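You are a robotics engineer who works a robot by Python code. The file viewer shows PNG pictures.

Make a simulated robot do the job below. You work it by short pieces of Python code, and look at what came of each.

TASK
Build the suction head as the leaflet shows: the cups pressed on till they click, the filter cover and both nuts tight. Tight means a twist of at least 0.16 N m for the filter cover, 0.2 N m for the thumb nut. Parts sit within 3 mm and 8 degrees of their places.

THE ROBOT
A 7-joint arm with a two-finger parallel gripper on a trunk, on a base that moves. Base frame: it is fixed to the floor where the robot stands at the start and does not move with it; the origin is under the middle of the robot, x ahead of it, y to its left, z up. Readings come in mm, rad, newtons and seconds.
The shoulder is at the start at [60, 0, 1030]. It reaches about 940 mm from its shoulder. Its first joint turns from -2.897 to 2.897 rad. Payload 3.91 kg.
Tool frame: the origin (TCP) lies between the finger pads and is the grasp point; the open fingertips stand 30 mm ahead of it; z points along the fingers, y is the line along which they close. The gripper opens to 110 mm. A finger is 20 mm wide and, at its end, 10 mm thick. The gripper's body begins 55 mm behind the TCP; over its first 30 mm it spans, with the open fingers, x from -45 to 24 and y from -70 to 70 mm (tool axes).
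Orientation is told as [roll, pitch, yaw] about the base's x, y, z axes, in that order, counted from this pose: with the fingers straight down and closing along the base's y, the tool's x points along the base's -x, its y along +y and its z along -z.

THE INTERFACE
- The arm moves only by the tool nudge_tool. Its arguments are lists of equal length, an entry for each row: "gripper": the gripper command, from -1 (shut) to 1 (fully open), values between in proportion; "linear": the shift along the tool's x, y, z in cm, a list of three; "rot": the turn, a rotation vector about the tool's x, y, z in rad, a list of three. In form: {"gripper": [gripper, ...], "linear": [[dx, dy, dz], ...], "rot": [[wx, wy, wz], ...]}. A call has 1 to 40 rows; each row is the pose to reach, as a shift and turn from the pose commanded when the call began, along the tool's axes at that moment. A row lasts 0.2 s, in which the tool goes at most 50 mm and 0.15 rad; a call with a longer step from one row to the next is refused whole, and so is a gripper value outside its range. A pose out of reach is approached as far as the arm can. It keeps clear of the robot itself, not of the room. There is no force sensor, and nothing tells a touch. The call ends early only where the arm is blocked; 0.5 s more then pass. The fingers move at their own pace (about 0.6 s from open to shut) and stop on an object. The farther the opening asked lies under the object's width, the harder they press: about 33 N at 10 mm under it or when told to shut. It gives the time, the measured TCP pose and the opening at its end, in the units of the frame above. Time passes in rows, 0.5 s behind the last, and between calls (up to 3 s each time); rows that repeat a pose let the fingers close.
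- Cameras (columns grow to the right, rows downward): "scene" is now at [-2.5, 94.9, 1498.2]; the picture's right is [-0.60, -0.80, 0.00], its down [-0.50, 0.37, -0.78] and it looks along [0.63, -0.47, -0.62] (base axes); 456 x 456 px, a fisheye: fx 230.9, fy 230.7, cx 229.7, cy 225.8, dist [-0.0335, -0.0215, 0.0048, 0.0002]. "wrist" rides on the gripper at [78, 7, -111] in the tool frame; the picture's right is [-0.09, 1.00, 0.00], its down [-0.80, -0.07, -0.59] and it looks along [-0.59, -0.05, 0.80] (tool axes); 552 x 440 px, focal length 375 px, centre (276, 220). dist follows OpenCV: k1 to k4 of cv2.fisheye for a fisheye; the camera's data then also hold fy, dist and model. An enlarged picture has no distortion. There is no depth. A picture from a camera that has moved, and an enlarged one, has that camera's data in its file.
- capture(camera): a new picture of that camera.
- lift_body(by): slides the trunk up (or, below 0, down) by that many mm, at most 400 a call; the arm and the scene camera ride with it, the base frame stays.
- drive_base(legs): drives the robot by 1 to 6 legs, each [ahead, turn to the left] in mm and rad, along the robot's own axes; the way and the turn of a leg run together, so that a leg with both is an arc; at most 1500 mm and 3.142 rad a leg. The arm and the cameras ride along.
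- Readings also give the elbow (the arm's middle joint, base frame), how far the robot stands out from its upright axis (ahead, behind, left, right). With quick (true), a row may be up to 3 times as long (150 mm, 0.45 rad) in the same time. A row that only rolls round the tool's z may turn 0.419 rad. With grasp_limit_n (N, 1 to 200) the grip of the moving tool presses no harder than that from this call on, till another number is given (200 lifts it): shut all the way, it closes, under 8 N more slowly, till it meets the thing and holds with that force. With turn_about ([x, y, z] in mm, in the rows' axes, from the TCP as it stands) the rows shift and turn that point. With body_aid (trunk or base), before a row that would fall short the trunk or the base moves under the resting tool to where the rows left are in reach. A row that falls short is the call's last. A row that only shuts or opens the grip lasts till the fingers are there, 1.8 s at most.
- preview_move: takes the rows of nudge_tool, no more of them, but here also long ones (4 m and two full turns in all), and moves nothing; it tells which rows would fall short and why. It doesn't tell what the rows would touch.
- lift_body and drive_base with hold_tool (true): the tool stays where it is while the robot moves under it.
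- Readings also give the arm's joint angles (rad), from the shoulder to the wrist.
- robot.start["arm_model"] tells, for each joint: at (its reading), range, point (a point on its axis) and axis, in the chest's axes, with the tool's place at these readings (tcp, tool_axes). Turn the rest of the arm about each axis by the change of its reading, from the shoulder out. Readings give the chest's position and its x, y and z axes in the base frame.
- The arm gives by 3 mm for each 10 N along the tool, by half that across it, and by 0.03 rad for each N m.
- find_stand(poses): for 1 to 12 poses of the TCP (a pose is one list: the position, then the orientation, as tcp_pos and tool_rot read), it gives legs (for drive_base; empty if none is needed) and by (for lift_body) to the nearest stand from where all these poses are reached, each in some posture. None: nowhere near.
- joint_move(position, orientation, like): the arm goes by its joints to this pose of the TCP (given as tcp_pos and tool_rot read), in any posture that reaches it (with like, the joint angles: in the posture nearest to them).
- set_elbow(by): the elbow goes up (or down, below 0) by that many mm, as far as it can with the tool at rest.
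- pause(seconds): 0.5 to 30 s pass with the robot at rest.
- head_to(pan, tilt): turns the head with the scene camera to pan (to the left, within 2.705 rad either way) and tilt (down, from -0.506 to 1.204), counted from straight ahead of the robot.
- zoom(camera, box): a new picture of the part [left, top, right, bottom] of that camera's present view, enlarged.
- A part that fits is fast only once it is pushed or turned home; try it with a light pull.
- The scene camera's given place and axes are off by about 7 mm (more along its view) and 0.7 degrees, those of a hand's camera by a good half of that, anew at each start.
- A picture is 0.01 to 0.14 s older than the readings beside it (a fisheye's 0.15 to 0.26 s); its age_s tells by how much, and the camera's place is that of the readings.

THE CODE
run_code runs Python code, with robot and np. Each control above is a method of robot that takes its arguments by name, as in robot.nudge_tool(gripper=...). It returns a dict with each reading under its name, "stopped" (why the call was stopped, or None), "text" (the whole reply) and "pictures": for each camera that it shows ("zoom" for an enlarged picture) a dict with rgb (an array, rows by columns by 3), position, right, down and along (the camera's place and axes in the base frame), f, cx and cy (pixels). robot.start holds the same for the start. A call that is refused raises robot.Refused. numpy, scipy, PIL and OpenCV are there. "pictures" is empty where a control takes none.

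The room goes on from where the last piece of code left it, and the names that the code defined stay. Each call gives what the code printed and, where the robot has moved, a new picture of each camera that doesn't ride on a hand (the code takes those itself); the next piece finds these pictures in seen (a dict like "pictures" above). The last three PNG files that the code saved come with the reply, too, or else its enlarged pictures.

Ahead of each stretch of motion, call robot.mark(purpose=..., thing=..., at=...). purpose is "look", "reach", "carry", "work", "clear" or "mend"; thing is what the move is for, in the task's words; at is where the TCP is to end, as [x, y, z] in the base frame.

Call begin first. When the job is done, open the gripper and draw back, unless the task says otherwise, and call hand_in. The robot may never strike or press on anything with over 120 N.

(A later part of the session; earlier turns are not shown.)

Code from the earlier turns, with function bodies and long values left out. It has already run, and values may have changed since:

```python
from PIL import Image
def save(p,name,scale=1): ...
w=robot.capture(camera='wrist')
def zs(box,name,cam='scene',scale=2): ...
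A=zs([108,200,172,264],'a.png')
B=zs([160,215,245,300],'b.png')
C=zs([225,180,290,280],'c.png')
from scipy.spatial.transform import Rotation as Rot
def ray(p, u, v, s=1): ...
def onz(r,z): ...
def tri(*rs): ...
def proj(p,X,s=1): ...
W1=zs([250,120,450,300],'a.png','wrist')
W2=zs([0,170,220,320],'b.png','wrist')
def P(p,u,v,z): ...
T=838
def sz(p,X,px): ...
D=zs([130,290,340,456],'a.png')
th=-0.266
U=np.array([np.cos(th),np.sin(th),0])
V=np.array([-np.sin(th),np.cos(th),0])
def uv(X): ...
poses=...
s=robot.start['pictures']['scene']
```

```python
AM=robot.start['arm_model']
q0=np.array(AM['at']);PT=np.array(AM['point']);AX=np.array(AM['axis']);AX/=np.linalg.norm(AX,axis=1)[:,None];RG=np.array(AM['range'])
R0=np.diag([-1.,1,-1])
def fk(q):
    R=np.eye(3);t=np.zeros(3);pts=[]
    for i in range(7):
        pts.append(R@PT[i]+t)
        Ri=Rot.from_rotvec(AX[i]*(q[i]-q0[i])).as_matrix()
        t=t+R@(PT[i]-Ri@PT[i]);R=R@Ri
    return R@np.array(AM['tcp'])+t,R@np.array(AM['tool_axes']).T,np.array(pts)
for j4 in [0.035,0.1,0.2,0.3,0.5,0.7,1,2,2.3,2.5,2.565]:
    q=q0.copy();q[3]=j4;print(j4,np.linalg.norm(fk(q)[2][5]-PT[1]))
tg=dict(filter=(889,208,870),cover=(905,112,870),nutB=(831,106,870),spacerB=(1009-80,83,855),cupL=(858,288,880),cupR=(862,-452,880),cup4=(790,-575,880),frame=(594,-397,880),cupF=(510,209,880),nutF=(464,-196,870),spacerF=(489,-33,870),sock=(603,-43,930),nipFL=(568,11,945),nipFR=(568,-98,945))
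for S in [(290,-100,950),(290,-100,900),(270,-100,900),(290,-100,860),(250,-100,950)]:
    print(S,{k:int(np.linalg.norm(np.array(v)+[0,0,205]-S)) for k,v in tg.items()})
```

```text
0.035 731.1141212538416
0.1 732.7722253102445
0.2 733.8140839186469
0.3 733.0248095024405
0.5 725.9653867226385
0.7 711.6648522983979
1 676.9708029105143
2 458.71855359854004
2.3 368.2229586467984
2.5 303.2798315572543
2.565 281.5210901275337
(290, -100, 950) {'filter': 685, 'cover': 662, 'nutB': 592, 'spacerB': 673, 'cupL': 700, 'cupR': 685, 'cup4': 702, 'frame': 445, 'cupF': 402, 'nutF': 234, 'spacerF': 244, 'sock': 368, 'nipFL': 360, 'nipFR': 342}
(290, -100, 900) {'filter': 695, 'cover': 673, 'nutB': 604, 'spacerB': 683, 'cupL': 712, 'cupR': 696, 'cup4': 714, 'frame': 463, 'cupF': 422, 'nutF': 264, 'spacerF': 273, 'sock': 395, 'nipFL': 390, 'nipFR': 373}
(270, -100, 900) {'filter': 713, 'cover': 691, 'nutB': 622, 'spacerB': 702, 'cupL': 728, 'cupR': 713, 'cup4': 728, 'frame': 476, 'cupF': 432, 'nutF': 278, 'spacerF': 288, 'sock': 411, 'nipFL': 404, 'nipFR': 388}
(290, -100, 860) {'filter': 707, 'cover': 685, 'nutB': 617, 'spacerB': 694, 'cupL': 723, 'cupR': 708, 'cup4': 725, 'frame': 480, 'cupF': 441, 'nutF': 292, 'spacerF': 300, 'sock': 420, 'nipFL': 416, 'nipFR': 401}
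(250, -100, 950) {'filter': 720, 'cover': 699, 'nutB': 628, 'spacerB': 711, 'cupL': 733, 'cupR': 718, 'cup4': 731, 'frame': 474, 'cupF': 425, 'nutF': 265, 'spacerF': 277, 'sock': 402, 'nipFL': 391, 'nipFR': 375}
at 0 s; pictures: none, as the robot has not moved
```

```python
LOG=[]
def keep(r):
    global last
    last=r
    return r
def show(r): 
    print({k:r[k] for k in ['stopped','time','tcp_pos','tool_rot','gripper_width','joint angles','elbow']})
SH={}
SH['w0']=dict(r=robot.start,pic=w['pictures']['wrist'],z=[W1,W2])
robot.mark(purpose='reach',thing='filter',at=[279,-553,1052])
r=keep(robot.lift_body(by=-80));show(r)
r=keep(robot.drive_base(legs=[[0,-0.6],[258,0]]));print(r['text'])
r=keep(robot.head_to(pan=0.25,tilt=0.85));print(r['text'])
w=robot.capture(camera='wrist');save(w['pictures']['wrist'],'w.png',2);print(w.keys());print(w['text'])
```

```text
{'stopped': None, 'time': 1.5, 'tcp_pos': [282.9, -299.2, 1052.9], 'tool_rot': [0.001, -0.001, 0.001], 'gripper_width': 109.7, 'joint angles': [-0.382, -0.084, -1.248, 1.915, -0.082, 1.255, -0.84], 'elbow': [57.4, -40.2, 1330.0]}
time: 9.3
tcp_pos: [216.5, -517.6, 1052.4]
tool_rot: [0.001, 0.0, -0.613]
gripper_width: 109.7
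joint angles: [-0.382, -0.08, -1.25, 1.916, -0.08, 1.253, -0.841]
elbow: [177.6, -174.3, 1327.5]
trunk travel left (down, up): [-396.0, 214.0]
robot x, y, heading: [159.3, -104.9, -0.616]
stands out: [338.0, 250.0, 258.0, 369.0]
chest position: [156.9, -110.0, 949.7]
chest axes: [[0.8184, -0.5747, 0.0], [0.5747, 0.8184, 0.0], [0.0, 0.0, 1.0]]
head pan, tilt: [-0.641, 0.674]
stopped in leg 2: the robot was blocked (the scanner: something stands in the base's way); the commanded pose is now the measured one
time: 10.9
tcp_pos: [216.5, -517.6, 1052.4]
tool_rot: [0.001, 0.0, -0.613]
gripper_width: 109.7
joint angles: [-0.382, -0.08, -1.25, 1.916, -0.08, 1.253, -0.841]
elbow: [177.6, -174.3, 1327.5]
trunk travel left (down, up): [-396.0, 214.0]
robot x, y, heading: [159.3, -104.9, -0.616]
stands out: [338.0, 250.0, 261.0, 369.0]
chest position: [156.9, -110.0, 949.7]
chest axes: [[0.8184, -0.5747, 0.0], [0.5747, 0.8184, 0.0], [0.0, 0.0, 1.0]]
head pan, tilt: [0.251, 0.852]
dict_keys(['stopped', 'text', 'taken', 'pictures'])
taken
at 11 s; pictures: scene, w.png
```

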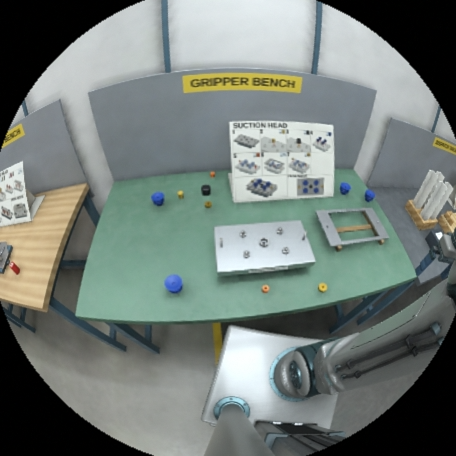

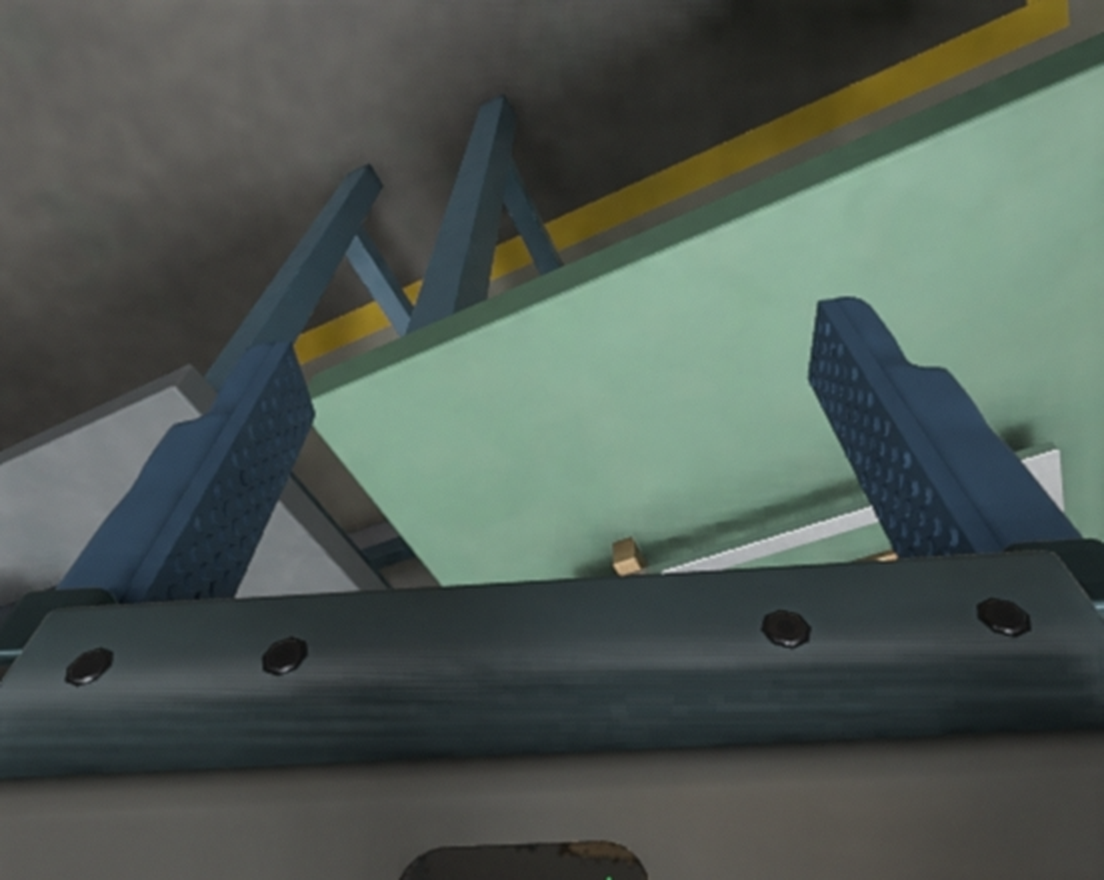

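```python
SH['w1']=dict(r=last,pic=w['pictures']['wrist'],z=[])
D=zs([180,270,350,440],'a.png')
Z=zs([140,150,300,310],'b.png')
Z2=zs([300,170,400,270],'c.png')
print({k:v for k,v in D.items() if k!='rgb'})
```

```text
{'position': array([ 258. ,   27.1, 1403.1]), 'right': array([-0.35, -0.94,  0.  ]), 'down': array([-0.7 ,  0.27, -0.66]), 'along': array([ 0.62, -0.23, -0.75]), 'f': 182.5, 'cx': 64.5, 'cy': 64.5, 'age_s': 0.243}
at 11 s; pictures: a.png, b.png, c.png
```

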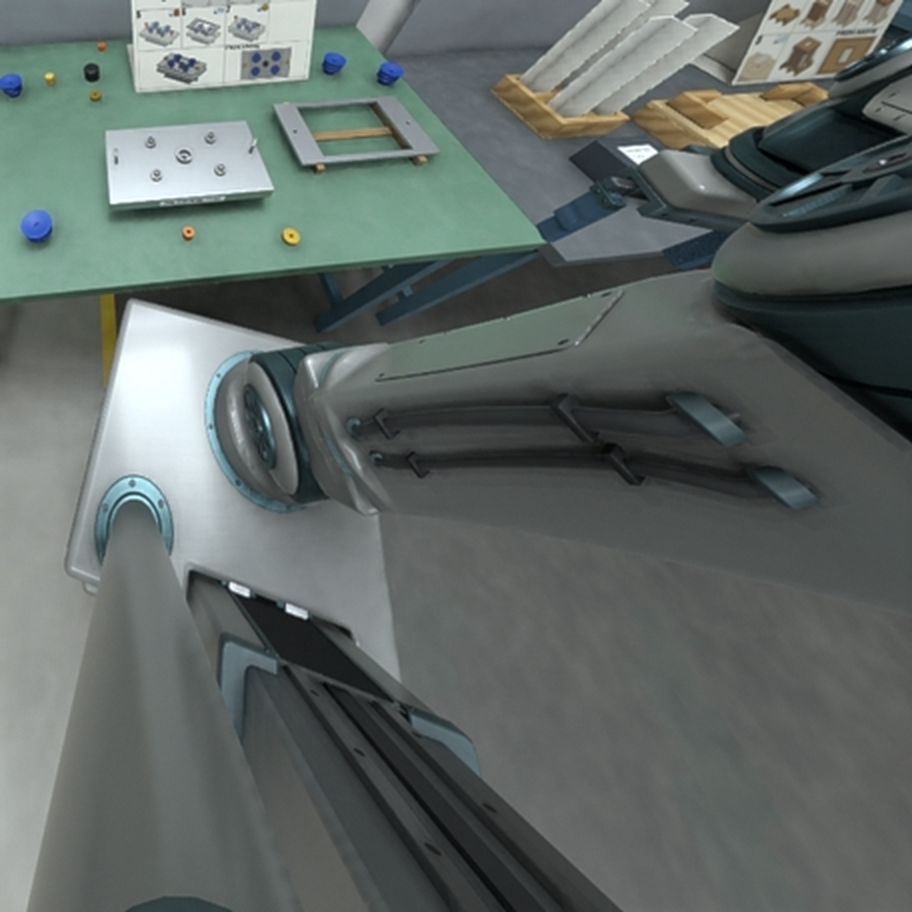

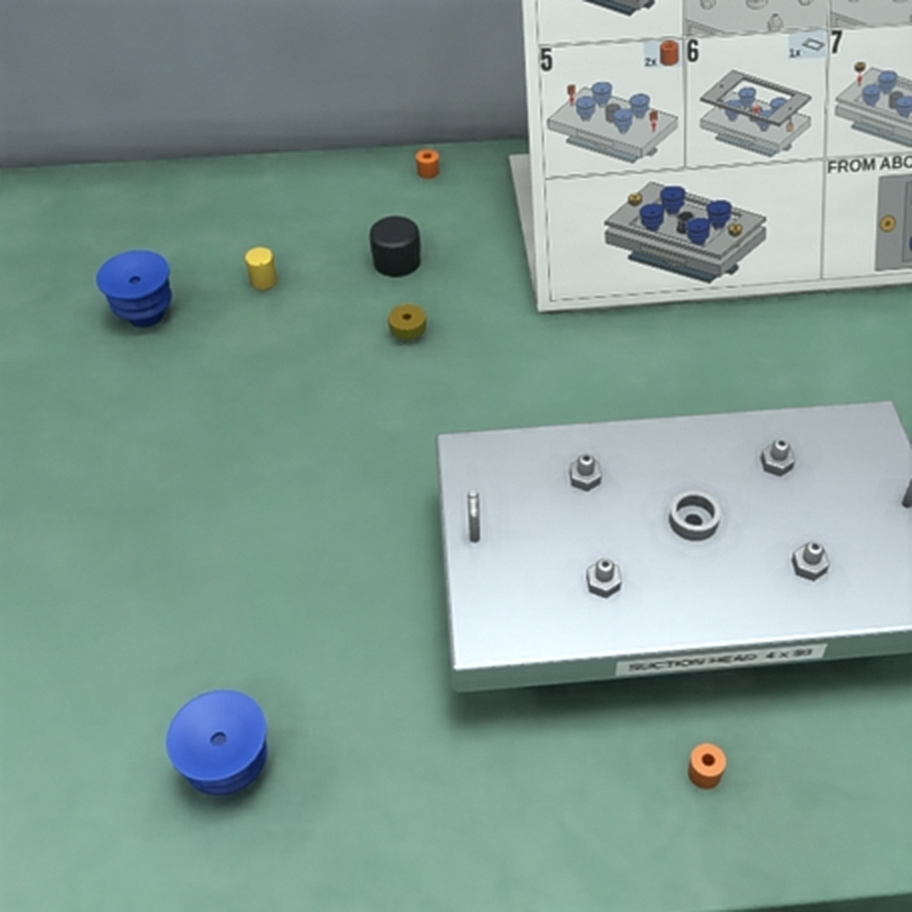

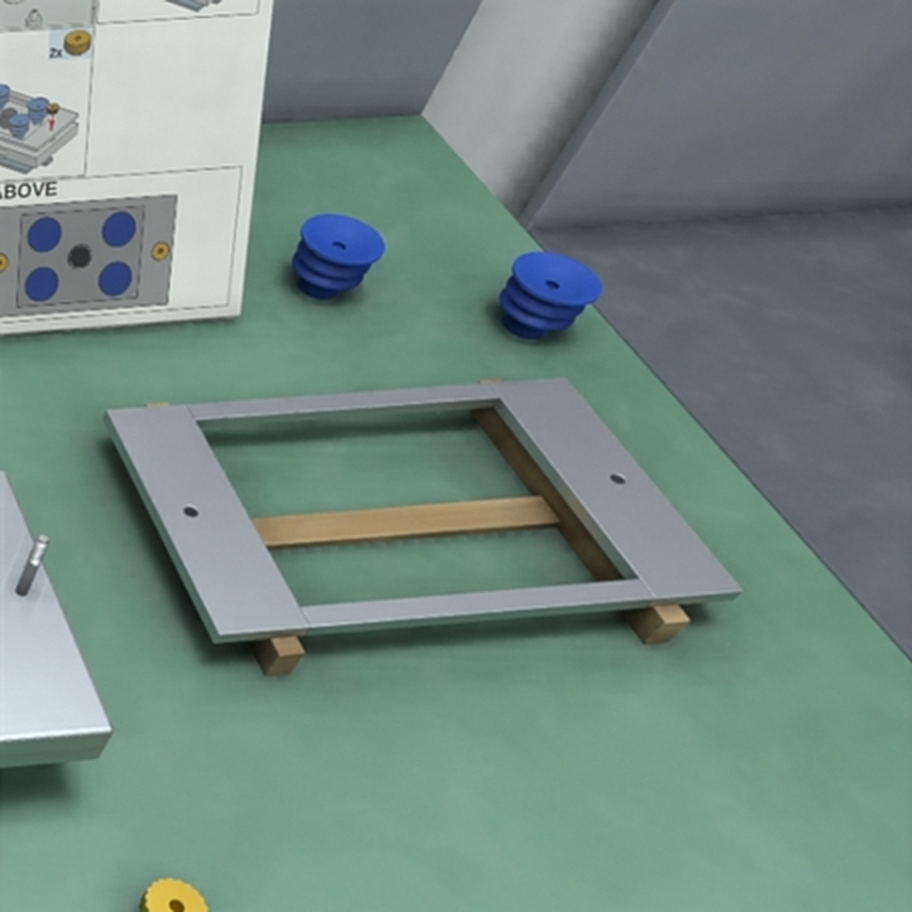

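```python
ch=np.array(last['chest position']);CA=np.array(last['chest axes']).T
for z in [550,600,650,700,750,780,800]:
    f=lambda u,v:(CA.T@(P(D,u,v,z)-ch))[:2]
    ring=[f(*p)-[60,0] for p in [(205,420),(240,352),(222,475),(280,512),(213,378)]]
    print(z,[round(np.linalg.norm(x)) for x in ring],'corner',f(131,299),f(66,570),f(385,520),'u',uv(P(D,131,299,z)))
print('edge',uv(P(D,0,296,838)),uv(P(D,545,243,838)))
for n,a,b in [('filter',(A,443,351),(Z,259,256)),('cover',(A,694,268),(Z,395,232)),('nutB',(A,738,403),(Z,407,317)),('spB',(A,737,143),(Z,427,156)),('cupL',(A,203,414),(Z,134,274)),('sock',(B,469,285),(Z,695,511)),('spF',(B,543,614),(Z,708,759)),('cupR',(C,506,150),(Z2,342,240)),('fh',(C,385,425),(Z2,191,512)),('studLtop',(B,138,308),(Z,473,495)),('studLbot',(B,155,384),(Z,475,538)),('fl',(B,346,369),(Z,605,563))]:
    x,e=tri(ray(*a,2),ray(*b,2));print(n,x,uv(x),np.round(e,1))
print('cup4',P(Z2,556,279,880),uv(P(Z2,556,279,880)))
```

```text
550 [49, 143, 50, 110, 94] corner [246.44 229.01] [-152.87  229.18] [  22.78 -247.88] u [489.82  66.9 ]
600 [55, 131, 53, 98, 90] corner [232.23 225.57] [-143.68  225.73] [  21.68 -223.37] u [475.28  68.49]
650 [62, 120, 58, 88, 87] corner [218.02 222.12] [-134.49  222.28] [  20.58 -198.86] u [460.75  70.07]
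700 [68, 110, 63, 78, 86] corner [203.8  218.68] [-125.3   218.83] [  19.47 -174.35] u [446.21  71.66]
750 [75, 102, 70, 71, 87] corner [189.59 215.24] [-116.11  215.38] [  18.37 -149.84] u [431.67  73.25]
780 [80, 97, 74, 68, 88] corner [181.06 213.18] [-110.59  213.31] [  17.71 -135.14] u [422.95  74.2 ]
800 [83, 95, 77, 67, 89] corner [175.38 211.8 ] [-106.92  211.93] [  17.26 -125.33] u [417.14  74.83]
edge [428.61 267.38] [ 427.38 -598.92]
filter [907.37 -29.59 868.07] [883.24 209.97] [2.1 2.1]
cover [ 892.91 -124.47  873.56] [894.22 114.63] [2.6 2.6]
nutB [ 829.47 -111.98  852.35] [829.73 110.  ] [2.5 2.5]
spB [ 987.49 -178.2   860.38] [999.6   87.65] [3.1 3.1]
cupL [903.96  54.36 880.52] [857.88 290.08] [1.3 1.3]
sock [ 590.77 -206.52  886.81] [624.28 -43.96] [3. 3.]
spF [ 479.4  -165.69  829.56] [506.1  -33.84] [2.7 2.7]
cupR [ 754.82 -704.44  841.98] [ 913.46 -481.24] [2.9 2.9]
fh [ 598.19 -469.52  835.69] [ 700.58 -295.75] [3.1 3.1]
studLtop [614.35 -86.13 926.03] [615.39  78.4 ] [2.4 2.4]
studLbot [616.73 -86.81 885.14] [617.86  78.37] [2.4 2.4]
fl [ 570.55 -142.84  895.93] [588.03  12.17] [2.6 2.6]
cup4 [ 644.83 -742.55  880.  ] [ 817.35 -546.93]
at 11 s; pictures: none, as the robot has not moved
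```

```python
def B3(u,v,z): return U*u+V*v+np.array([0,0,z])
def stand(poses):
    r=robot.find_stand(poses=[list(B3(*p[:3]))+[0,0,th] for p in poses])
    if not r.get('legs') and r.get('legs')!=[]: return r['text']
    x,y,h=last['robot x, y, heading']
    for a,t in r['legs']:
        x+=a*np.cos(h+t/2);y+=a*np.sin(h+t/2);h+=t
    return r['legs'],r['by'],uv(np.array([x,y])),round(h-th,2)
for p in [[(889,208,870)],[(858,290,880)],[(817,-547,880)],[(1009,83,870)],[(1000,0,1100)],[(1150,0,1300)],[(1300,0,1300)],[(889,208,870),(858,290,880),(817,-547,880),(603,-43,930)],[(889,208,870),(858,290,880),(905,112,870),(603,-43,930)]]:
    try: print(p,stand(p))
    except Exception as e: print(p,e)
```

```text
[(889, 208, 870)] ([[0.0, 0.785], [212.1, 0.0], [0.0, -0.785]], -100.0, array([373.62,  30.05]), -0.35)
[(858, 290, 880)] ([[0.0, 0.785], [212.1, 0.0], [0.0, -0.785]], -100.0, array([373.62,  30.05]), -0.35)
[(817, -547, 880)] ([[225.0, 0.0]], -100.0, array([ 392.63, -136.49]), -0.35)
[(1009, 83, 870)] ([[0.0, 1.107], [335.4, 0.0], [0.0, -0.845]], -100.0, array([425.08, 171.  ]), -0.09)
[(1000, 0, 1100)] ([[0.0, 1.326], [309.2, 0.0], [0.0, -1.326]], 200.0, array([354.53, 196.76]), -0.35)
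[(1150, 0, 1300)] legs: None
by: None
[(1300, 0, 1300)] legs: None
by: None
[(889, 208, 870), (858, 290, 880), (817, -547, 880), (603, -43, 930)] ([[0.0, 0.321], [237.2, 0.0], [0.0, -0.059]], -100.0, array([418.37, -66.21]), -0.09)
[(889, 208, 870), (858, 290, 880), (905, 112, 870), (603, -43, 930)] ([[0.0, 0.785], [212.1, 0.0], [0.0, -0.785]], -100.0, array([373.62,  30.05]), -0.35)
at 11 s; pictures: scene
```

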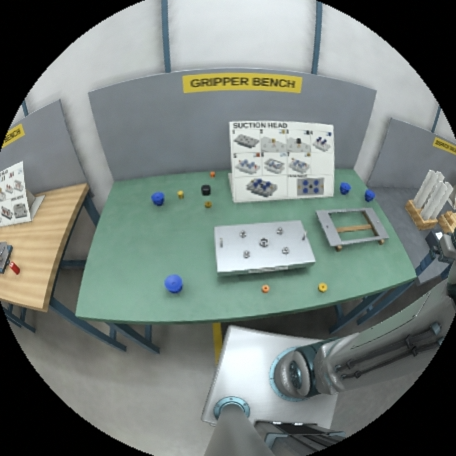

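```python
robot.mark(purpose='reach',thing='filter',at=list(B3(508,-362,1052)))
r=keep(robot.drive_base(legs=[[0,0.35],[45,0]]));print(r['text'])
w=robot.capture(camera='wrist');save(w['pictures']['wrist'],'w.png',2)
print(uv(np.array(r['chest position'])),uv(np.array(r['tcp_pos'])))
p=w['pictures']['wrist'];print(p['position']-r['tcp_pos'])
```

```text
time: 13.1
tcp_pos: [395.6, -483.3, 1051.1]
tool_rot: [-0.001, 0.0, -0.263]
gripper_width: 109.7
joint angles: [-0.38, -0.08, -1.25, 1.916, -0.08, 1.251, -0.841]
elbow: [244.2, -177.0, 1328.0]
trunk travel left (down, up): [-396.0, 214.0]
robot x, y, heading: [200.5, -121.4, -0.258]
stands out: [338.0, 256.0, 261.0, 369.0]
chest position: [199.2, -120.9, 950.3]
chest axes: [[0.9655, -0.2604, -0.0002], [0.2604, 0.9655, 0.0], [0.0002, -0.0001, 1.0]]
head pan, tilt: [0.251, 0.852]
[223.98 -64.28] [ 508.73 -362.31]
[-75.2  25.9 112.6]
at 13 s; pictures: scene, w.png
```

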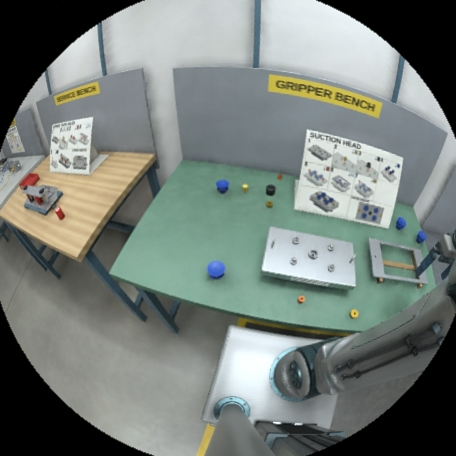

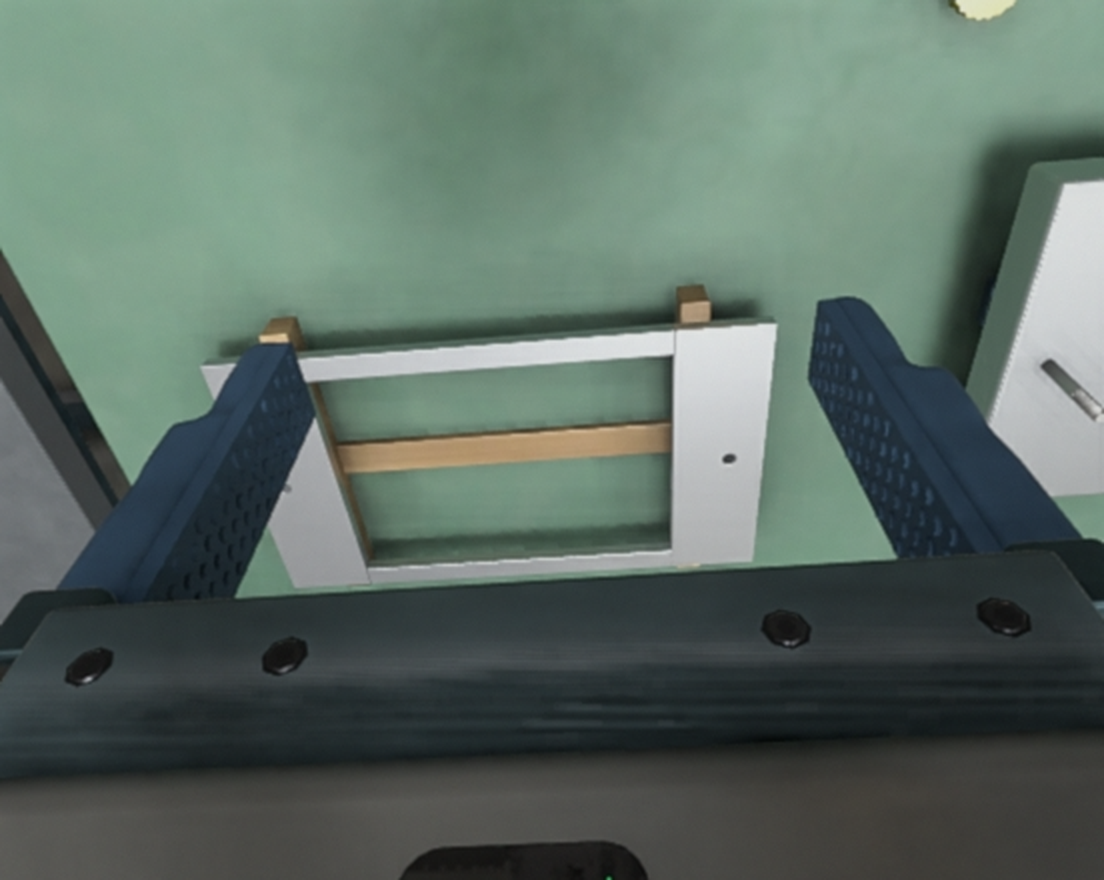

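```python
def Rof(rpy): return Rot.from_euler('xyz',rpy).as_matrix()@R0
def camR(p): return np.array([p['right'],p['down'],p['along']]).T
SH['w2']=dict(r=last,pic=w['pictures']['wrist'],z=[])
for k,s in SH.items():
    Rt=Rof(s['r']['tool_rot']);p=s['pic']
    print(k,Rt.T@(p['position']-s['r']['tcp_pos']),np.round(Rot.from_matrix(Rt.T@camR(p)).as_rotvec()*1000,1))
print(repr(last['tcp_pos']),repr(last['tool_rot']),[repr(float(x)) for x in p['right']])
CMD=[np.array(last['tcp_pos'],float),Rof([0,0,-0.2625])]
def Ry(yaw,pitch=0): # yaw in bench frame; pitch>0 leans the fingertips outward (along the hand's forward)
    return Rot.from_euler('z',th+yaw).as_matrix()@Rot.from_euler('y',-pitch).as_matrix()@R0
def rows_for(poses,grips):
    p0,Rc=CMD
    lin=[list(map(float,Rc.T@(p-p0)/10)) for p,R in poses]
    rot=[list(map(float,Rot.from_matrix(Rc.T@R).as_rotvec())) for p,R in poses]
    return dict(gripper=[float(g) for g in grips],linear=lin,rot=rot)
def G(wd): return float(np.clip(wd/55-1,-1,1))
def pv(p,R): return robot.preview_move(**rows_for([(np.array(p,float),R)],[1]))['text']
for n,t in dict(filter=(889,208,872),cupL=(858,290,880),cup4=(805,-547,880),cupR=(862,-452,880),nipFR=(568,-98,945)).items(): print(n,pv(B3(*t),Ry(0)))
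fz=zs([120,130,300,230],'a.png','wrist');SH['w2']['z'].append(fz)
fz=zs([320,130,500,280],'b.png','wrist');SH['w2']['z'].append(fz)
```

```text
w0 [  78.18    6.59 -113.07] [-479.7 -528.4 1598.8]
w1 [  78.24    7.92 -110.29] [-481.4 -526.6 1596.4]
w2 [  79.35    5.35 -112.61] [-481.2 -528.2 1598.8]
[395.6, -483.3, 1051.1] [-0.001, 0.0, -0.263] ['0.3462', '0.9382', '-0.0019']
filter every row is in reach
cupL every row is in reach
cup4 every row is in reach
cupR every row is in reach
nipFR every row is in reach
at 13 s; pictures: scene, a.png, b.png
```

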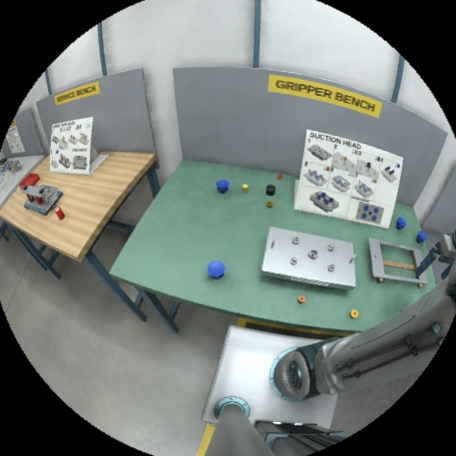

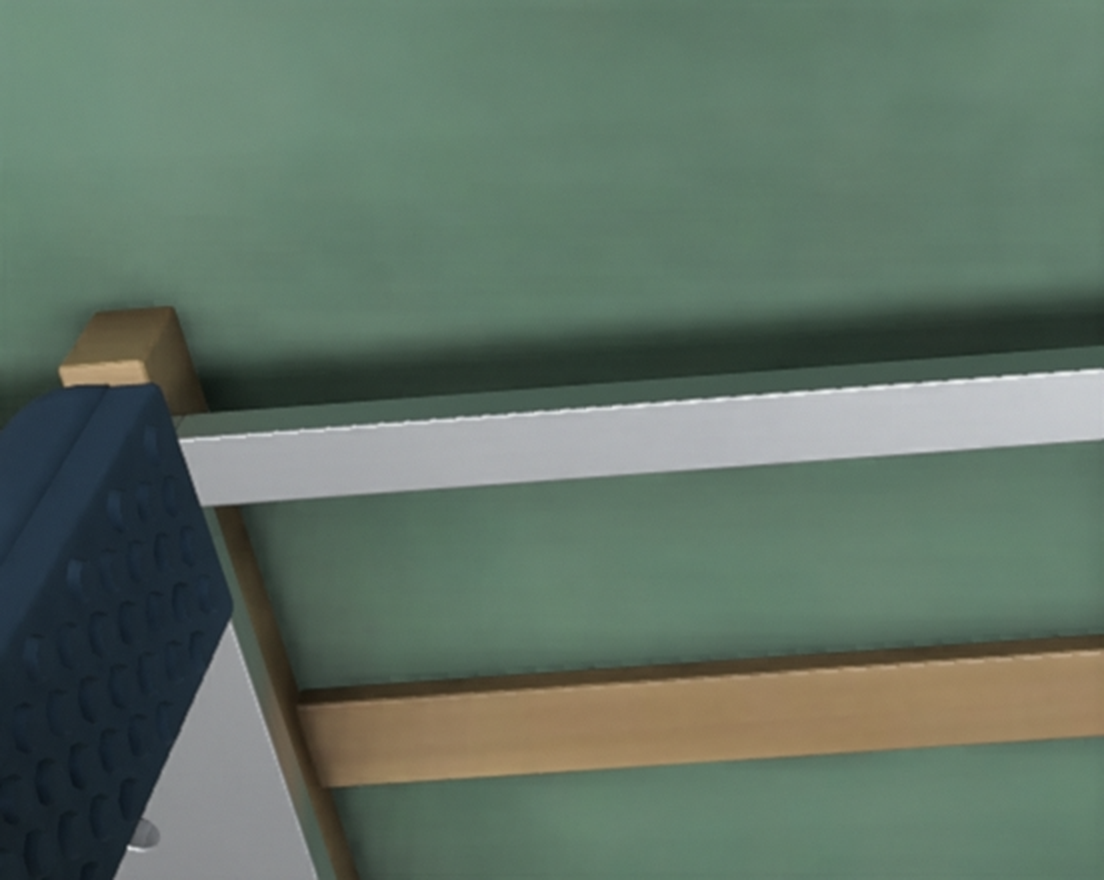

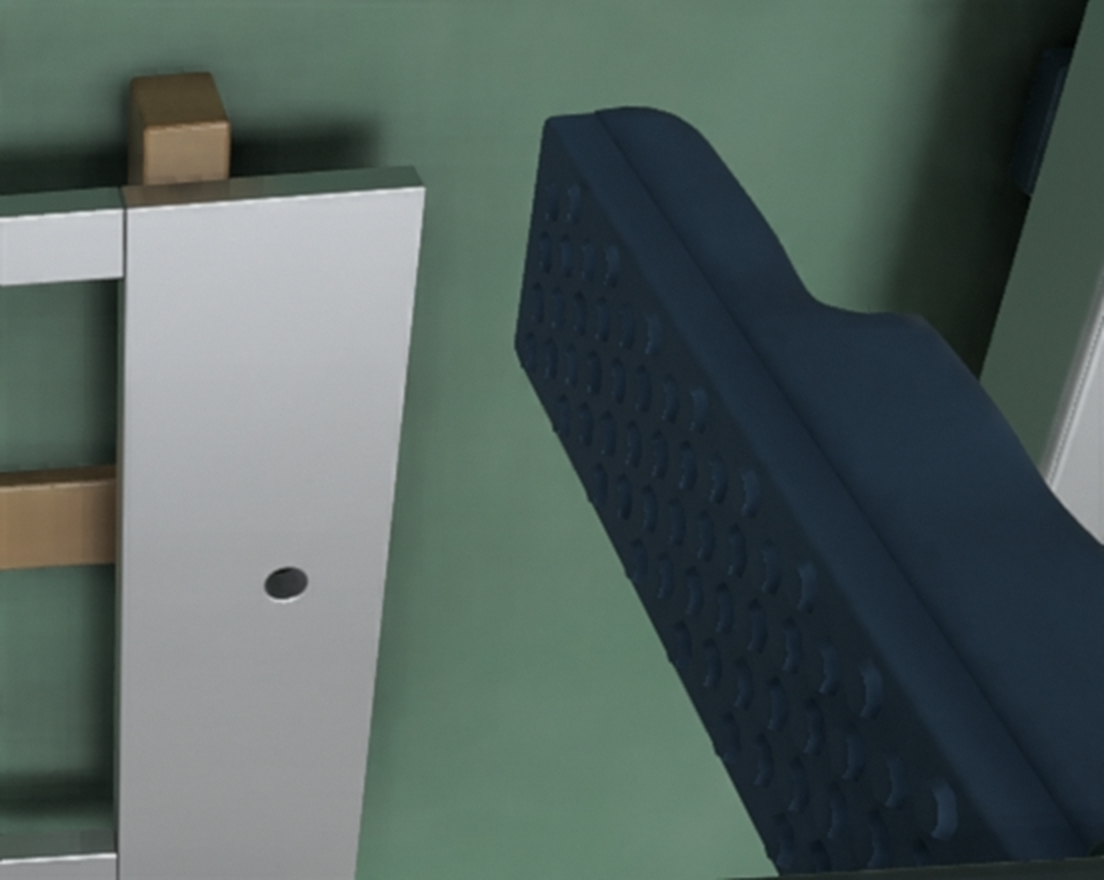

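```python
Xp=np.mean([Rof(s['r']['tool_rot']).T@(s['pic']['position']-s['r']['tcp_pos']) for s in SH.values()]+[[78,7,-111]],axis=0)
XR=Rot.from_matrix([Rof(s['r']['tool_rot']).T@camR(s['pic']) for s in SH.values()]).mean().as_matrix()
print(Xp,XR)
def ndir(p,u,v,s=2):
    u=(u+0.5)/s-0.5; v=(v+0.5)/s-0.5
    return np.array([(u-p['cx'])/p['f'],(v-p['cy'])/p['f'],1.])
za,zb=SH['w2']['z']
print({k:za[k] for k in ['f','cx','cy']},{k:zb[k] for k in ['f','cx','cy']})
fing=[(ndir(za,154,384),(10,-55,30)),(ndir(za,234,608),(-10,-55,30)),(ndir(zb,545,118),(10,55,30)),(ndir(zb,515,349),(-10,55,30))]
for d,X in fing:
    dd=XR@d; print(Xp+dd*(30-Xp[2])/dd[2],Xp+dd*(X[1]-Xp[1])/dd[1])
```

```text
[  78.44    6.71 -111.74] [[-0.09 -0.8  -0.59]
 [ 1.   -0.07 -0.05]
 [ 0.   -0.59  0.8 ]]
{'f': 1148.9, 'cx': 478.4, 'cy': 342.7} {'f': 1098.9, 'cx': -117.1, 'cy': 264.0}
[  5.18 -56.46  30.  ] [  6.87 -55.    26.72]
[-13.94 -56.13  30.  ] [-12.28 -55.    27.45]
[ 4.99 55.03 30.  ] [ 5.04 55.   29.9 ]
[-14.18  55.07  30.  ] [-14.05  55.    29.79]
at 13 s; pictures: none, as the robot has not moved
```

```python
from scipy.spatial.transform import Slerp
from scipy.ndimage import gaussian_filter1d, map_coordinates, gaussian_filter
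GRIP=[1.0]
def plan(wps,step=40,astep=0.13,blend=25,grip=None,gspan=(0,1)):
    """wps: list of (p,R); a smooth path from the commanded pose, corners blended"""
    ps=[CMD[0]]+[np.array(p,float) for p,R in wps];Rs=[CMD[1]]+[R for p,R in wps]
    L=[0]
    for i in range(1,len(ps)):
        a=Rot.from_matrix(Rs[i-1].T@Rs[i]).magnitude()
        L.append(L[-1]+max(np.linalg.norm(ps[i]-ps[i-1]),a/astep*step,1e-3))
    L=np.array(L);N=2000
    s=np.linspace(0,L[-1],N)
    Pp=np.array([np.interp(s,L,[p[k] for p in ps]) for k in range(3)]).T
    if len(ps)>2 and blend>0:
        n=int(min(blend/ (L[-1]/N),N//4))+1
        ext=np.vstack([2*Pp[0]-Pp[n:0:-1],Pp,2*Pp[-1]-Pp[-2:-n-2:-1]])
        k=np.ones(2*n+1)/(2*n+1)
        Pp=np.array([np.convolve(ext[:,j],k,'valid') for j in range(3)]).T
    sl=Slerp(L,Rot.from_matrix(Rs))
    n=max(1,int(np.ceil(L[-1]/step)))
    if n==1: wts=np.array([1.]) if L[-1]<step*0.5 else np.array([.6,.4])
    else:
        wts=np.ones(n+1);wts[0]=0.6;wts[-1]=0.4
    f=np.cumsum(wts)/wts.sum();f[-1]=1
    poses=[(np.array([np.interp(x*L[-1],s,Pp[:,k]) for k in range(3)]),sl([min(x*L[-1],L[-1])]).as_matrix()[0]) for x in f]
    g0=GRIP[0];g1=g0 if grip is None else grip
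    gr=[g1 if x>=gspan[0] else g0 for x in f]
    return poses,gr
def send(poses,gr,quiet=False,**kw):
    r=keep(robot.nudge_tool(**rows_for(poses,gr),**kw))
    GRIP[0]=gr[-1]
    if r['stopped']:
        print('STOPPED',r['stopped']);CMD[0]=np.array(r['tcp_pos'],float);CMD[1]=Rof(r['tool_rot'])
    else:
        CMD[0],CMD[1]=poses[-1][0].copy(),poses[-1][1].copy()
    e=np.array(r['tcp_pos'])-CMD[0];er=Rot.from_matrix(Rof(r['tool_rot'])@CMD[1].T).as_rotvec()
    LOG.append((r['time'],CMD[0].copy(),CMD[1].copy(),np.array(r['tcp_pos']),r['tool_rot'],r['gripper_width']))
    if not quiet: print('t',r['time'],'cmd',uvz(CMD[0]),'err',uvz(e),'rot mrad',np.round(uvz(er)*1000,1),'w',r['gripper_width'],'q',r['joint angles'],'trunk',r['chest position'][2])
    extra=[l for l in r['text'].split('\n') if ':' not in l or l.split(':')[0] not in r]
    if extra and not quiet: print(extra)
    return r
def uvz(X): return np.array([X@U,X@V,X[2]])
def go(wps,step=40,grip=None,gspan=(0,1),blend=25,astep=0.13,**kw):
    poses,gr=plan(wps,step=step,grip=grip,gspan=gspan,blend=blend,astep=astep)
    return send(poses,gr,**kw)
def shot(name,fn='w.png'):
    p=robot.capture(camera='wrist')['pictures']['wrist']
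    SH[name]=dict(r=last,pic=p,z=[],cmd=(CMD[0].copy(),CMD[1].copy()))
    if fn: save(p,fn,2)
    return SH[name]
SH['w2']['cmd']=(CMD[0].copy(),CMD[1].copy())
robot.mark(purpose='reach',thing='filter',at=list(B3(889,208,872)))
go([(B3(590,-50,1010),Ry(0))])
s=shot('p1')
```

```text
t 15.5 cmd [ 590.  -50. 1010.] err [-0.7  -0.88  1.7 ] rot mrad [-3. -0.  3.] w 109.7 q [-0.485, -0.187, -0.386, 2.183, -0.079, 1.133, 0.14] trunk 950.3
at 15 s; pictures: scene, w.png
```

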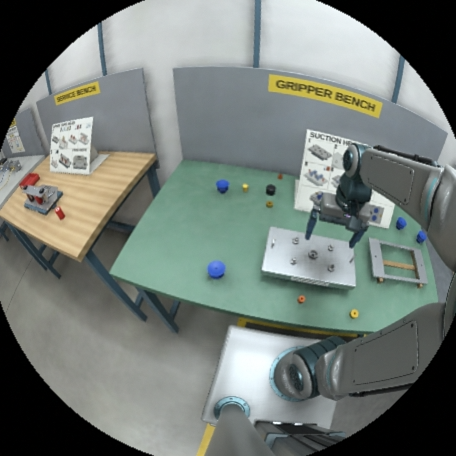

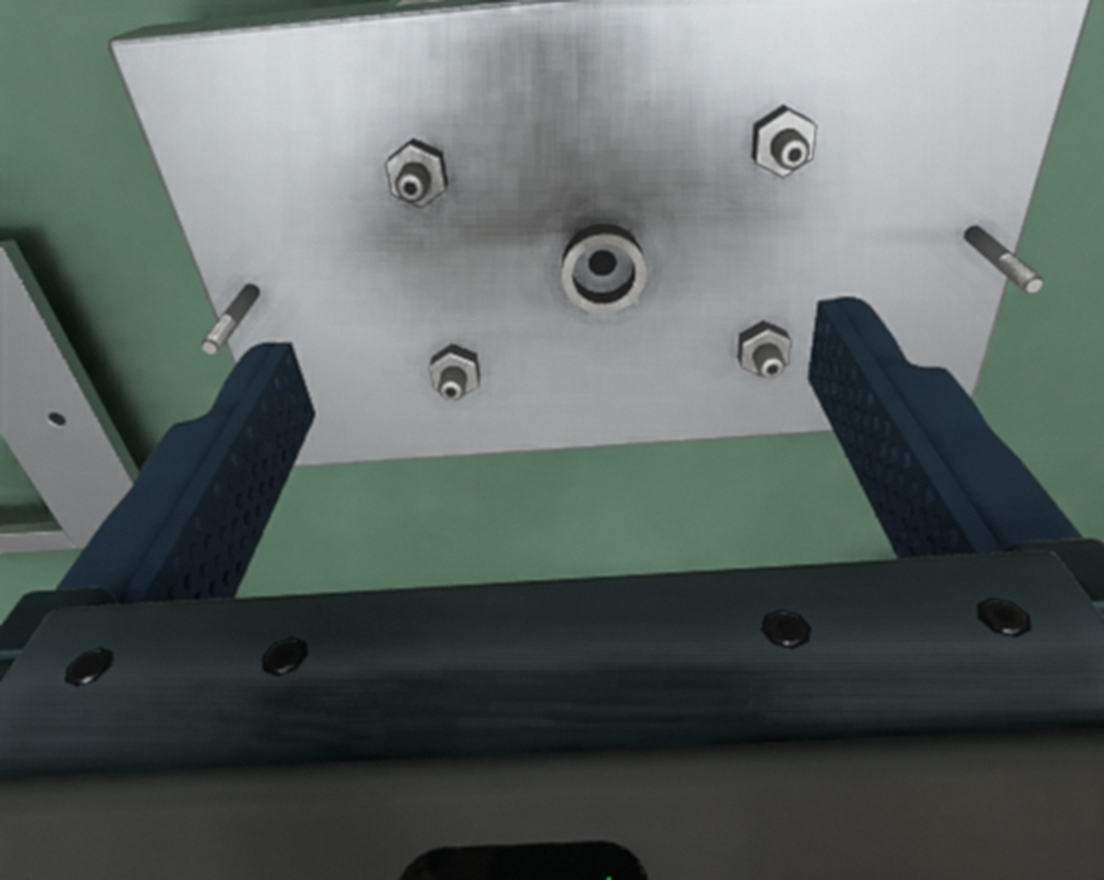

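```python
import time
F0=374.6
def mosaic(name,sc=4,ymax=330):
    s=SH[name];bw,bh=552/sc,440/sc
    M=np.zeros((int(np.ceil(ymax/bh))*440,552*sc,3),np.uint8)
    for j in range(int(np.ceil(ymax/bh))):
        for i in range(sc):
            z=robot.zoom(camera='wrist',box=[i*bw,j*bh,(i+1)*bw,(j+1)*bh])['pictures']['zoom']
            ex=((276-i*bw)*sc,(220-j*bh)*sc)
            if abs(z['cx']-ex[0])>0.3 or abs(z['cy']-ex[1])>0.3 or abs(z['f']-F0*sc)>0.6: print('off',i,j,z['f'],z['cx'],z['cy'],ex)
            M[j*440:(j+1)*440,i*552:(i+1)*552]=z['rgb']
    s['M']=dict(rgb=M,f=z['f'],cx=276.*sc,cy=220.*sc,sc=sc)
    return s['M']
t0=time.time();M=mosaic('p1');print(time.time()-t0,M['f'])
def crop(M,box,fn,k=1):
    # box in the 2x picture's pixels
    sc=M['sc']/2;b=[int(x*sc) for x in box]
    im=Image.fromarray(M['rgb'][b[1]:b[3],b[0]:b[2]]);im=im.resize((int(im.width*k),int(im.height*k)),Image.LANCZOS);im.save(fn)
crop(M,[360,90,860,420],'a.png',1.2)
a=zs([260,95,352,168],'b.png','wrist')
S1=zs([255,190,375,290],'c.png')
```

```text
8.83409309387207 1498.5
at 15 s; pictures: a.png, b.png, c.png
```

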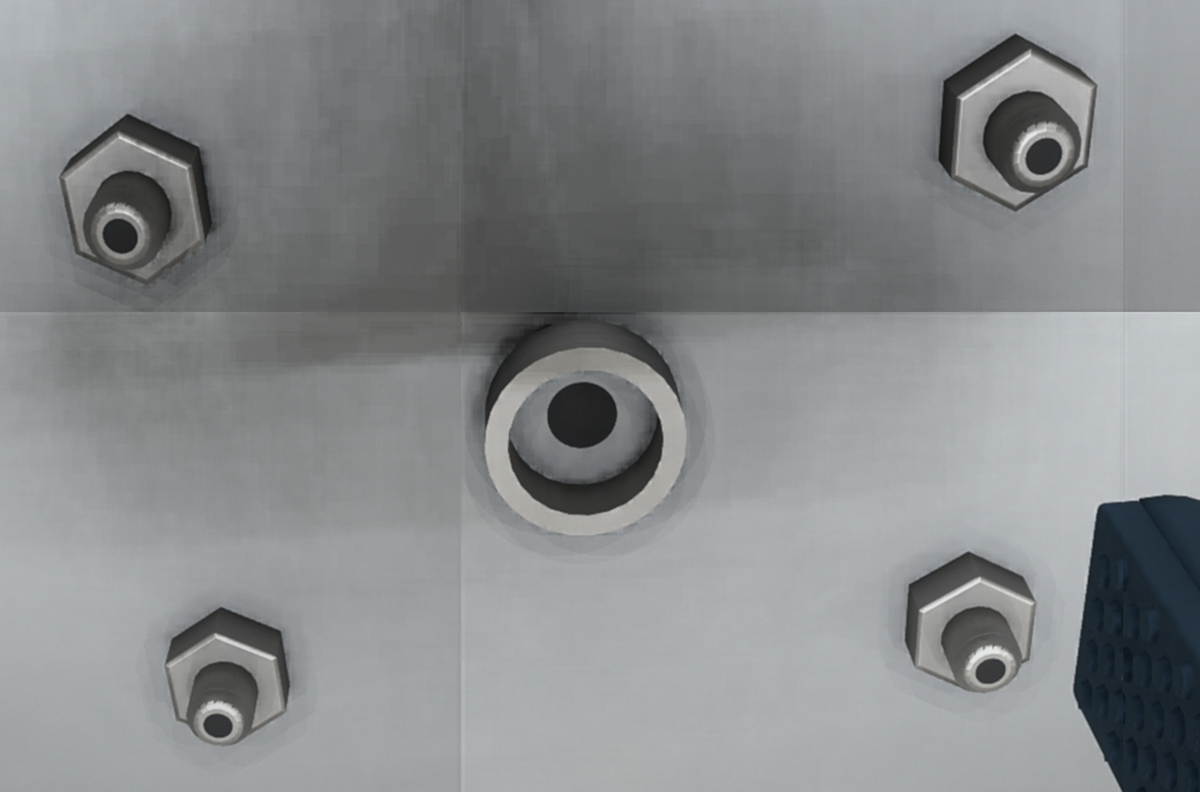

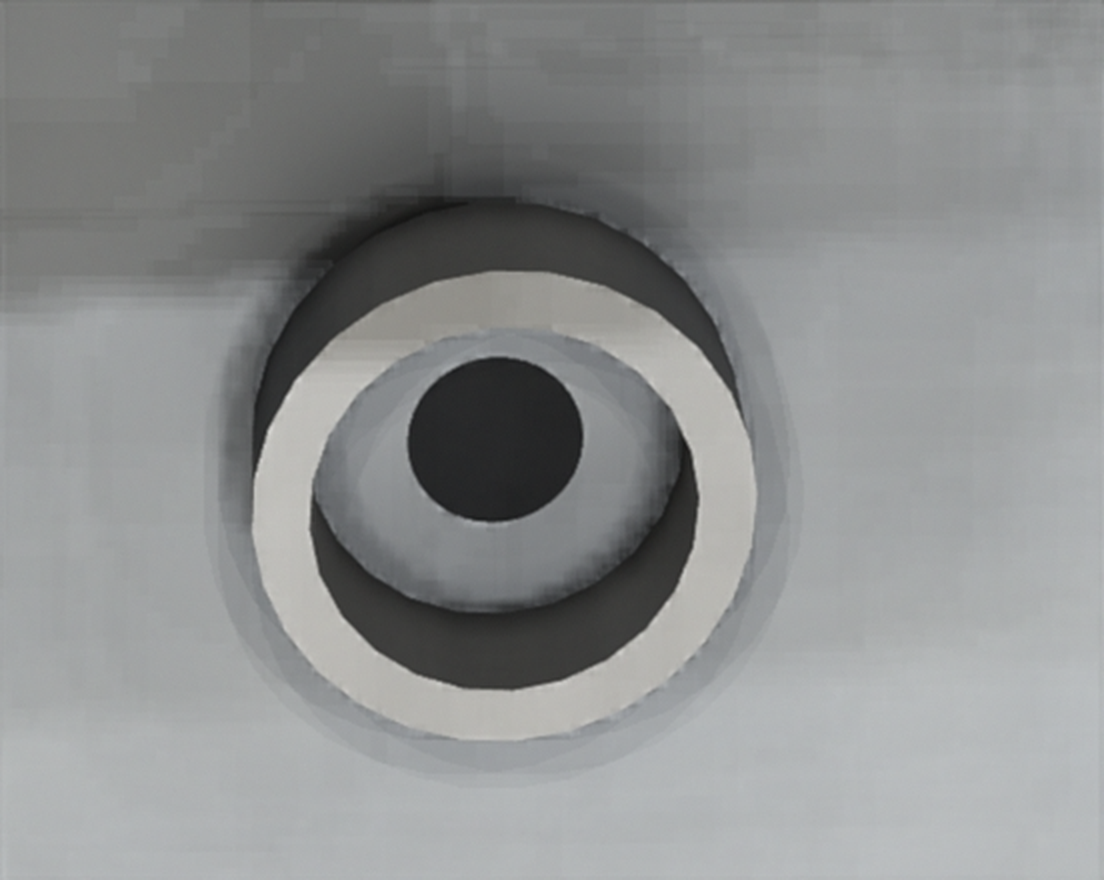

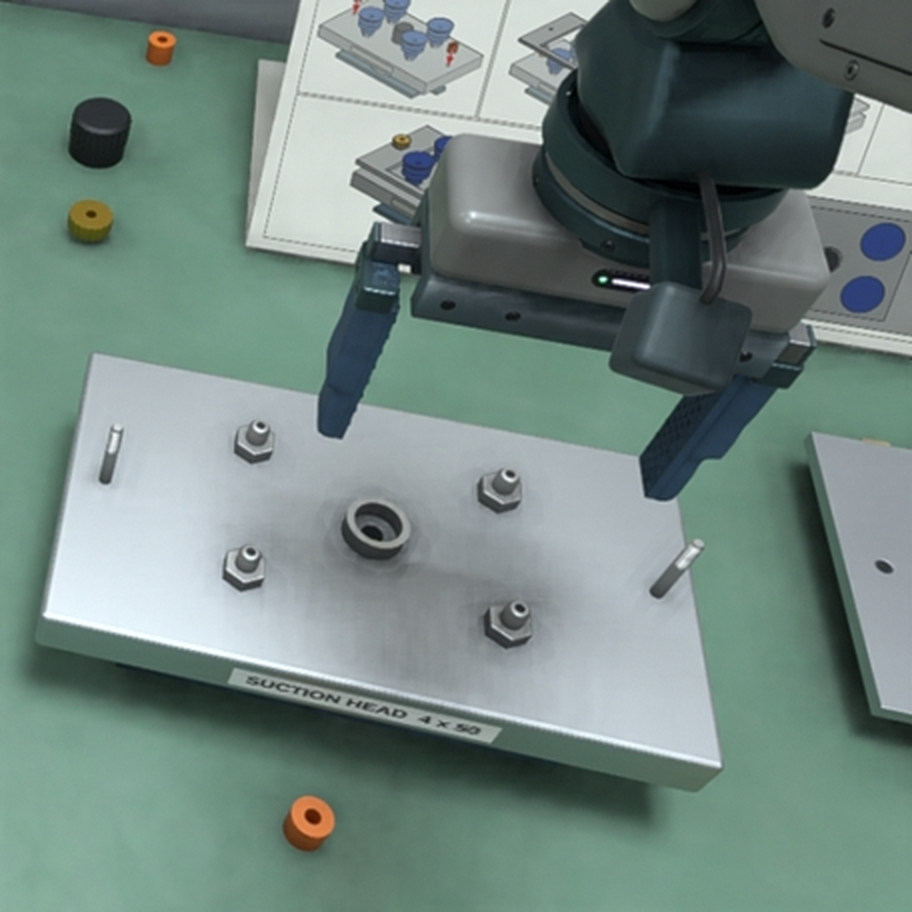

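```python
from scipy.optimize import least_squares
from PIL import ImageDraw
XP0,XR0=Xp.copy(),XR.copy()
HE=[XP0+[4.5,0.6,1.5],XR0.copy()]
def toolpose(s):
    if 'pose' in s: return s['pose']
    return prior(s)
def prior(s):
    Rt=Rof(s['r']['tool_rot']);pt=np.array(s['r']['tcp_pos'],float)
    Rc=Rot.from_matrix(camR(s['pic'])).as_matrix()@XR0.T
    R=Rot.from_matrix([Rt,Rc]).mean().as_matrix()
    pc=s['pic']['position']-R@XP0
    if 'cmd' in s and not s.get('loaded'): return (0.35*pt+0.25*pc+0.4*s['cmd'][0]),R
    return 0.6*pt+0.4*pc,R
def campose(s):
    if 'cam' in s: return s['cam']
    p,R=toolpose(s);return p+R@HE[0],R@HE[1]
def prj(Vw,cam,X):
    q=(np.atleast_2d(X)-cam[0])@cam[1]
    return np.c_[Vw['cx']+Vw['f']*q[:,0]/q[:,2],Vw['cy']+Vw['f']*q[:,1]/q[:,2]]
def bp(Vw,cam,px,z):
    px=np.atleast_2d(px)
    d=np.c_[(px[:,0]-Vw['cx'])/Vw['f'],(px[:,1]-Vw['cy'])/Vw['f'],np.ones(len(px))]@cam[1].T
    return cam[0]+d*((z-cam[0][2])/d[:,2])[:,None]
DBG=[]
def fitc(Vw,cam,c,r,pol=0,srch=1.0,arc=None,fixr=False,n=72,iters=3,ch=None,dbg=True):
    """horizontal circle; pol=+1: brighter outside; srch in mm; arc=(a0,a1) deg in bench frame"""
    im=Vw['rgb'].astype(float)
    c=np.array(c,float)
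    an=np.radians(np.linspace(0,360,n,endpoint=False) if arc is None else np.concatenate([np.linspace(a,b,max(4,int(n*(b-a)/360))) for a,b in np.atleast_2d(arc)]))+th
    dr=np.c_[np.cos(an),np.sin(an),0*an]
    for it in range(iters):
        sr=srch if it==0 else max(srch/2**it,0.3)
        mmpp=np.linalg.norm(c-cam[0])/Vw['f']
        ts=np.arange(-sr-3*mmpp,sr+3*mmpp,mmpp/3)
        X=c+dr[:,None,:]*(r+ts)[None,:,None]
        px=prj(Vw,cam,X.reshape(-1,3))-0.5
        prof=np.stack([map_coordinates(im[:,:,k],[px[:,1],px[:,0]],order=1,mode='nearest') for k in range(3)],-1).reshape(len(an),len(ts),3)
        g=gaussian_filter1d(prof,2.5,axis=1,order=1,mode='nearest')
        if ch is not None: sc=g@np.array(ch,float)*(pol or 1)
        else: sc=g.sum(-1)*pol if pol else np.linalg.norm(g,axis=-1)
        sc[:,:5]=-1e3;sc[:,-5:]=-1e3
        i=sc.argmax(1);k=np.arange(len(an))
        a,b,cc=sc[k,i-1],sc[k,i],sc[k,i+1]
        off=np.clip(0.5*(a-cc)/(a-2*b+cc-1e-9),-.5,.5)
        E=c+dr*(r+ts[i]+off*mmpp/3)[:,None]
        ok=b>0.25*np.median(b)
        f=lambda x:np.linalg.norm(E[ok,:2]-x[:2],axis=1)-(r if fixr else x[2])
        o=least_squares(f,[c[0],c[1],r],loss='cauchy',f_scale=max(0.06,mmpp*0.4))
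        c[:2]=o.x[:2]
        if not fixr: r=o.x[2]
    res=np.abs(o.fun)
    if dbg: DBG.append((Vw,prj(Vw,cam,E),prj(Vw,cam,c+dr*r),prj(Vw,cam,c)[0]))
    q=(c-cam[0])@cam[1]
    return dict(c=c,r=r,med=np.median(res),inl=np.mean(res<0.2),d=q[:2]/q[2],size=r/q[2])
def dbgsheet(fn='d.png',T=360,cols=3):
    n=len(DBG);cols=min(cols,n);S=Image.new('RGB',(T*cols,T*((n+cols-1)//cols)))
    for i,(Vw,e,m,c) in enumerate(DBG):
        h=int(max(np.abs(m-c).max()*1.5,20));x0,y0=int(c[0])-h,int(c[1])-h
        im=Image.fromarray(Vw['rgb']).crop((x0,y0,x0+2*h,y0+2*h)).resize((T,T),Image.BICUBIC);d=ImageDraw.Draw(im);k=T/2/h
        for p in m: x,y=(p-[x0,y0])*k;d.point((x,y),fill=(0,255,0));d.point((x+1,y),fill=(0,255,0))
        for p in e[::2]: x,y=(p-[x0,y0])*k;d.ellipse((x-1,y-1,x+1,y+1),fill=(255,0,0))
        x,y=(c-[x0,y0])*k;d.line((x-4,y,x+4,y),fill=(0,255,0));d.line((x,y-4,x,y+4),fill=(0,255,0))
        S.paste(im,((i%cols)*T,(i//cols)*T))
    S.save(fn);DBG.clear()
OBS={}
def ob(sn,pn,o,sig=1):
    OBS[(sn,pn)]=(o['d'],sig,o.get('size'));
    if 'c' in o: print(sn,pn,uvz(o['c']),'d=%.2f med=%.2f inl=%.2f'%(2*o['r'],o['med'],o['inl']))
s=SH['p1'];cam=campose(s);M=s['M']
for pn,px,z,r,pol in [('fr',(410,187),914,2,1),('fl',(795,154),914,2,1),('br',(451,392),914,2,1),('bl',(772,369),914,2,1),('hole',(602,262),898,4.5,1),('sock',(604,275),907,10,1),('studR',(209,347),932,2.2,-1),('studL',(1034,285),932,2.2,-1)]:
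    c=bp(M,cam,np.array(px)*2+1.,z)[0]
    ob('p1',pn,fitc(M,cam,c,r,pol,srch=0.9))
dbgsheet(cols=4,T=270)
```

```text
p1 fr [570.26 -88.54 914.  ] d=3.99 med=0.01 inl=1.00
p1 fl [570.27  16.25 914.  ] d=4.00 med=0.01 inl=1.00
p1 br [637.38 -88.41 914.  ] d=3.96 med=0.01 inl=1.00
p1 bl [637.5   16.24 914.  ] d=3.97 med=0.01 inl=1.00
p1 hole [603.49 -36.12 898.  ] d=9.17 med=0.01 inl=1.00
p1 sock [603.56 -36.15 907.  ] d=19.73 med=0.02 inl=1.00
p1 studR [ 605.16 -151.48  932.  ] d=3.77 med=0.01 inl=1.00
p1 studL [605.33  79.68 932.  ] d=3.79 med=0.01 inl=1.00
at 15 s; pictures: d.png
```

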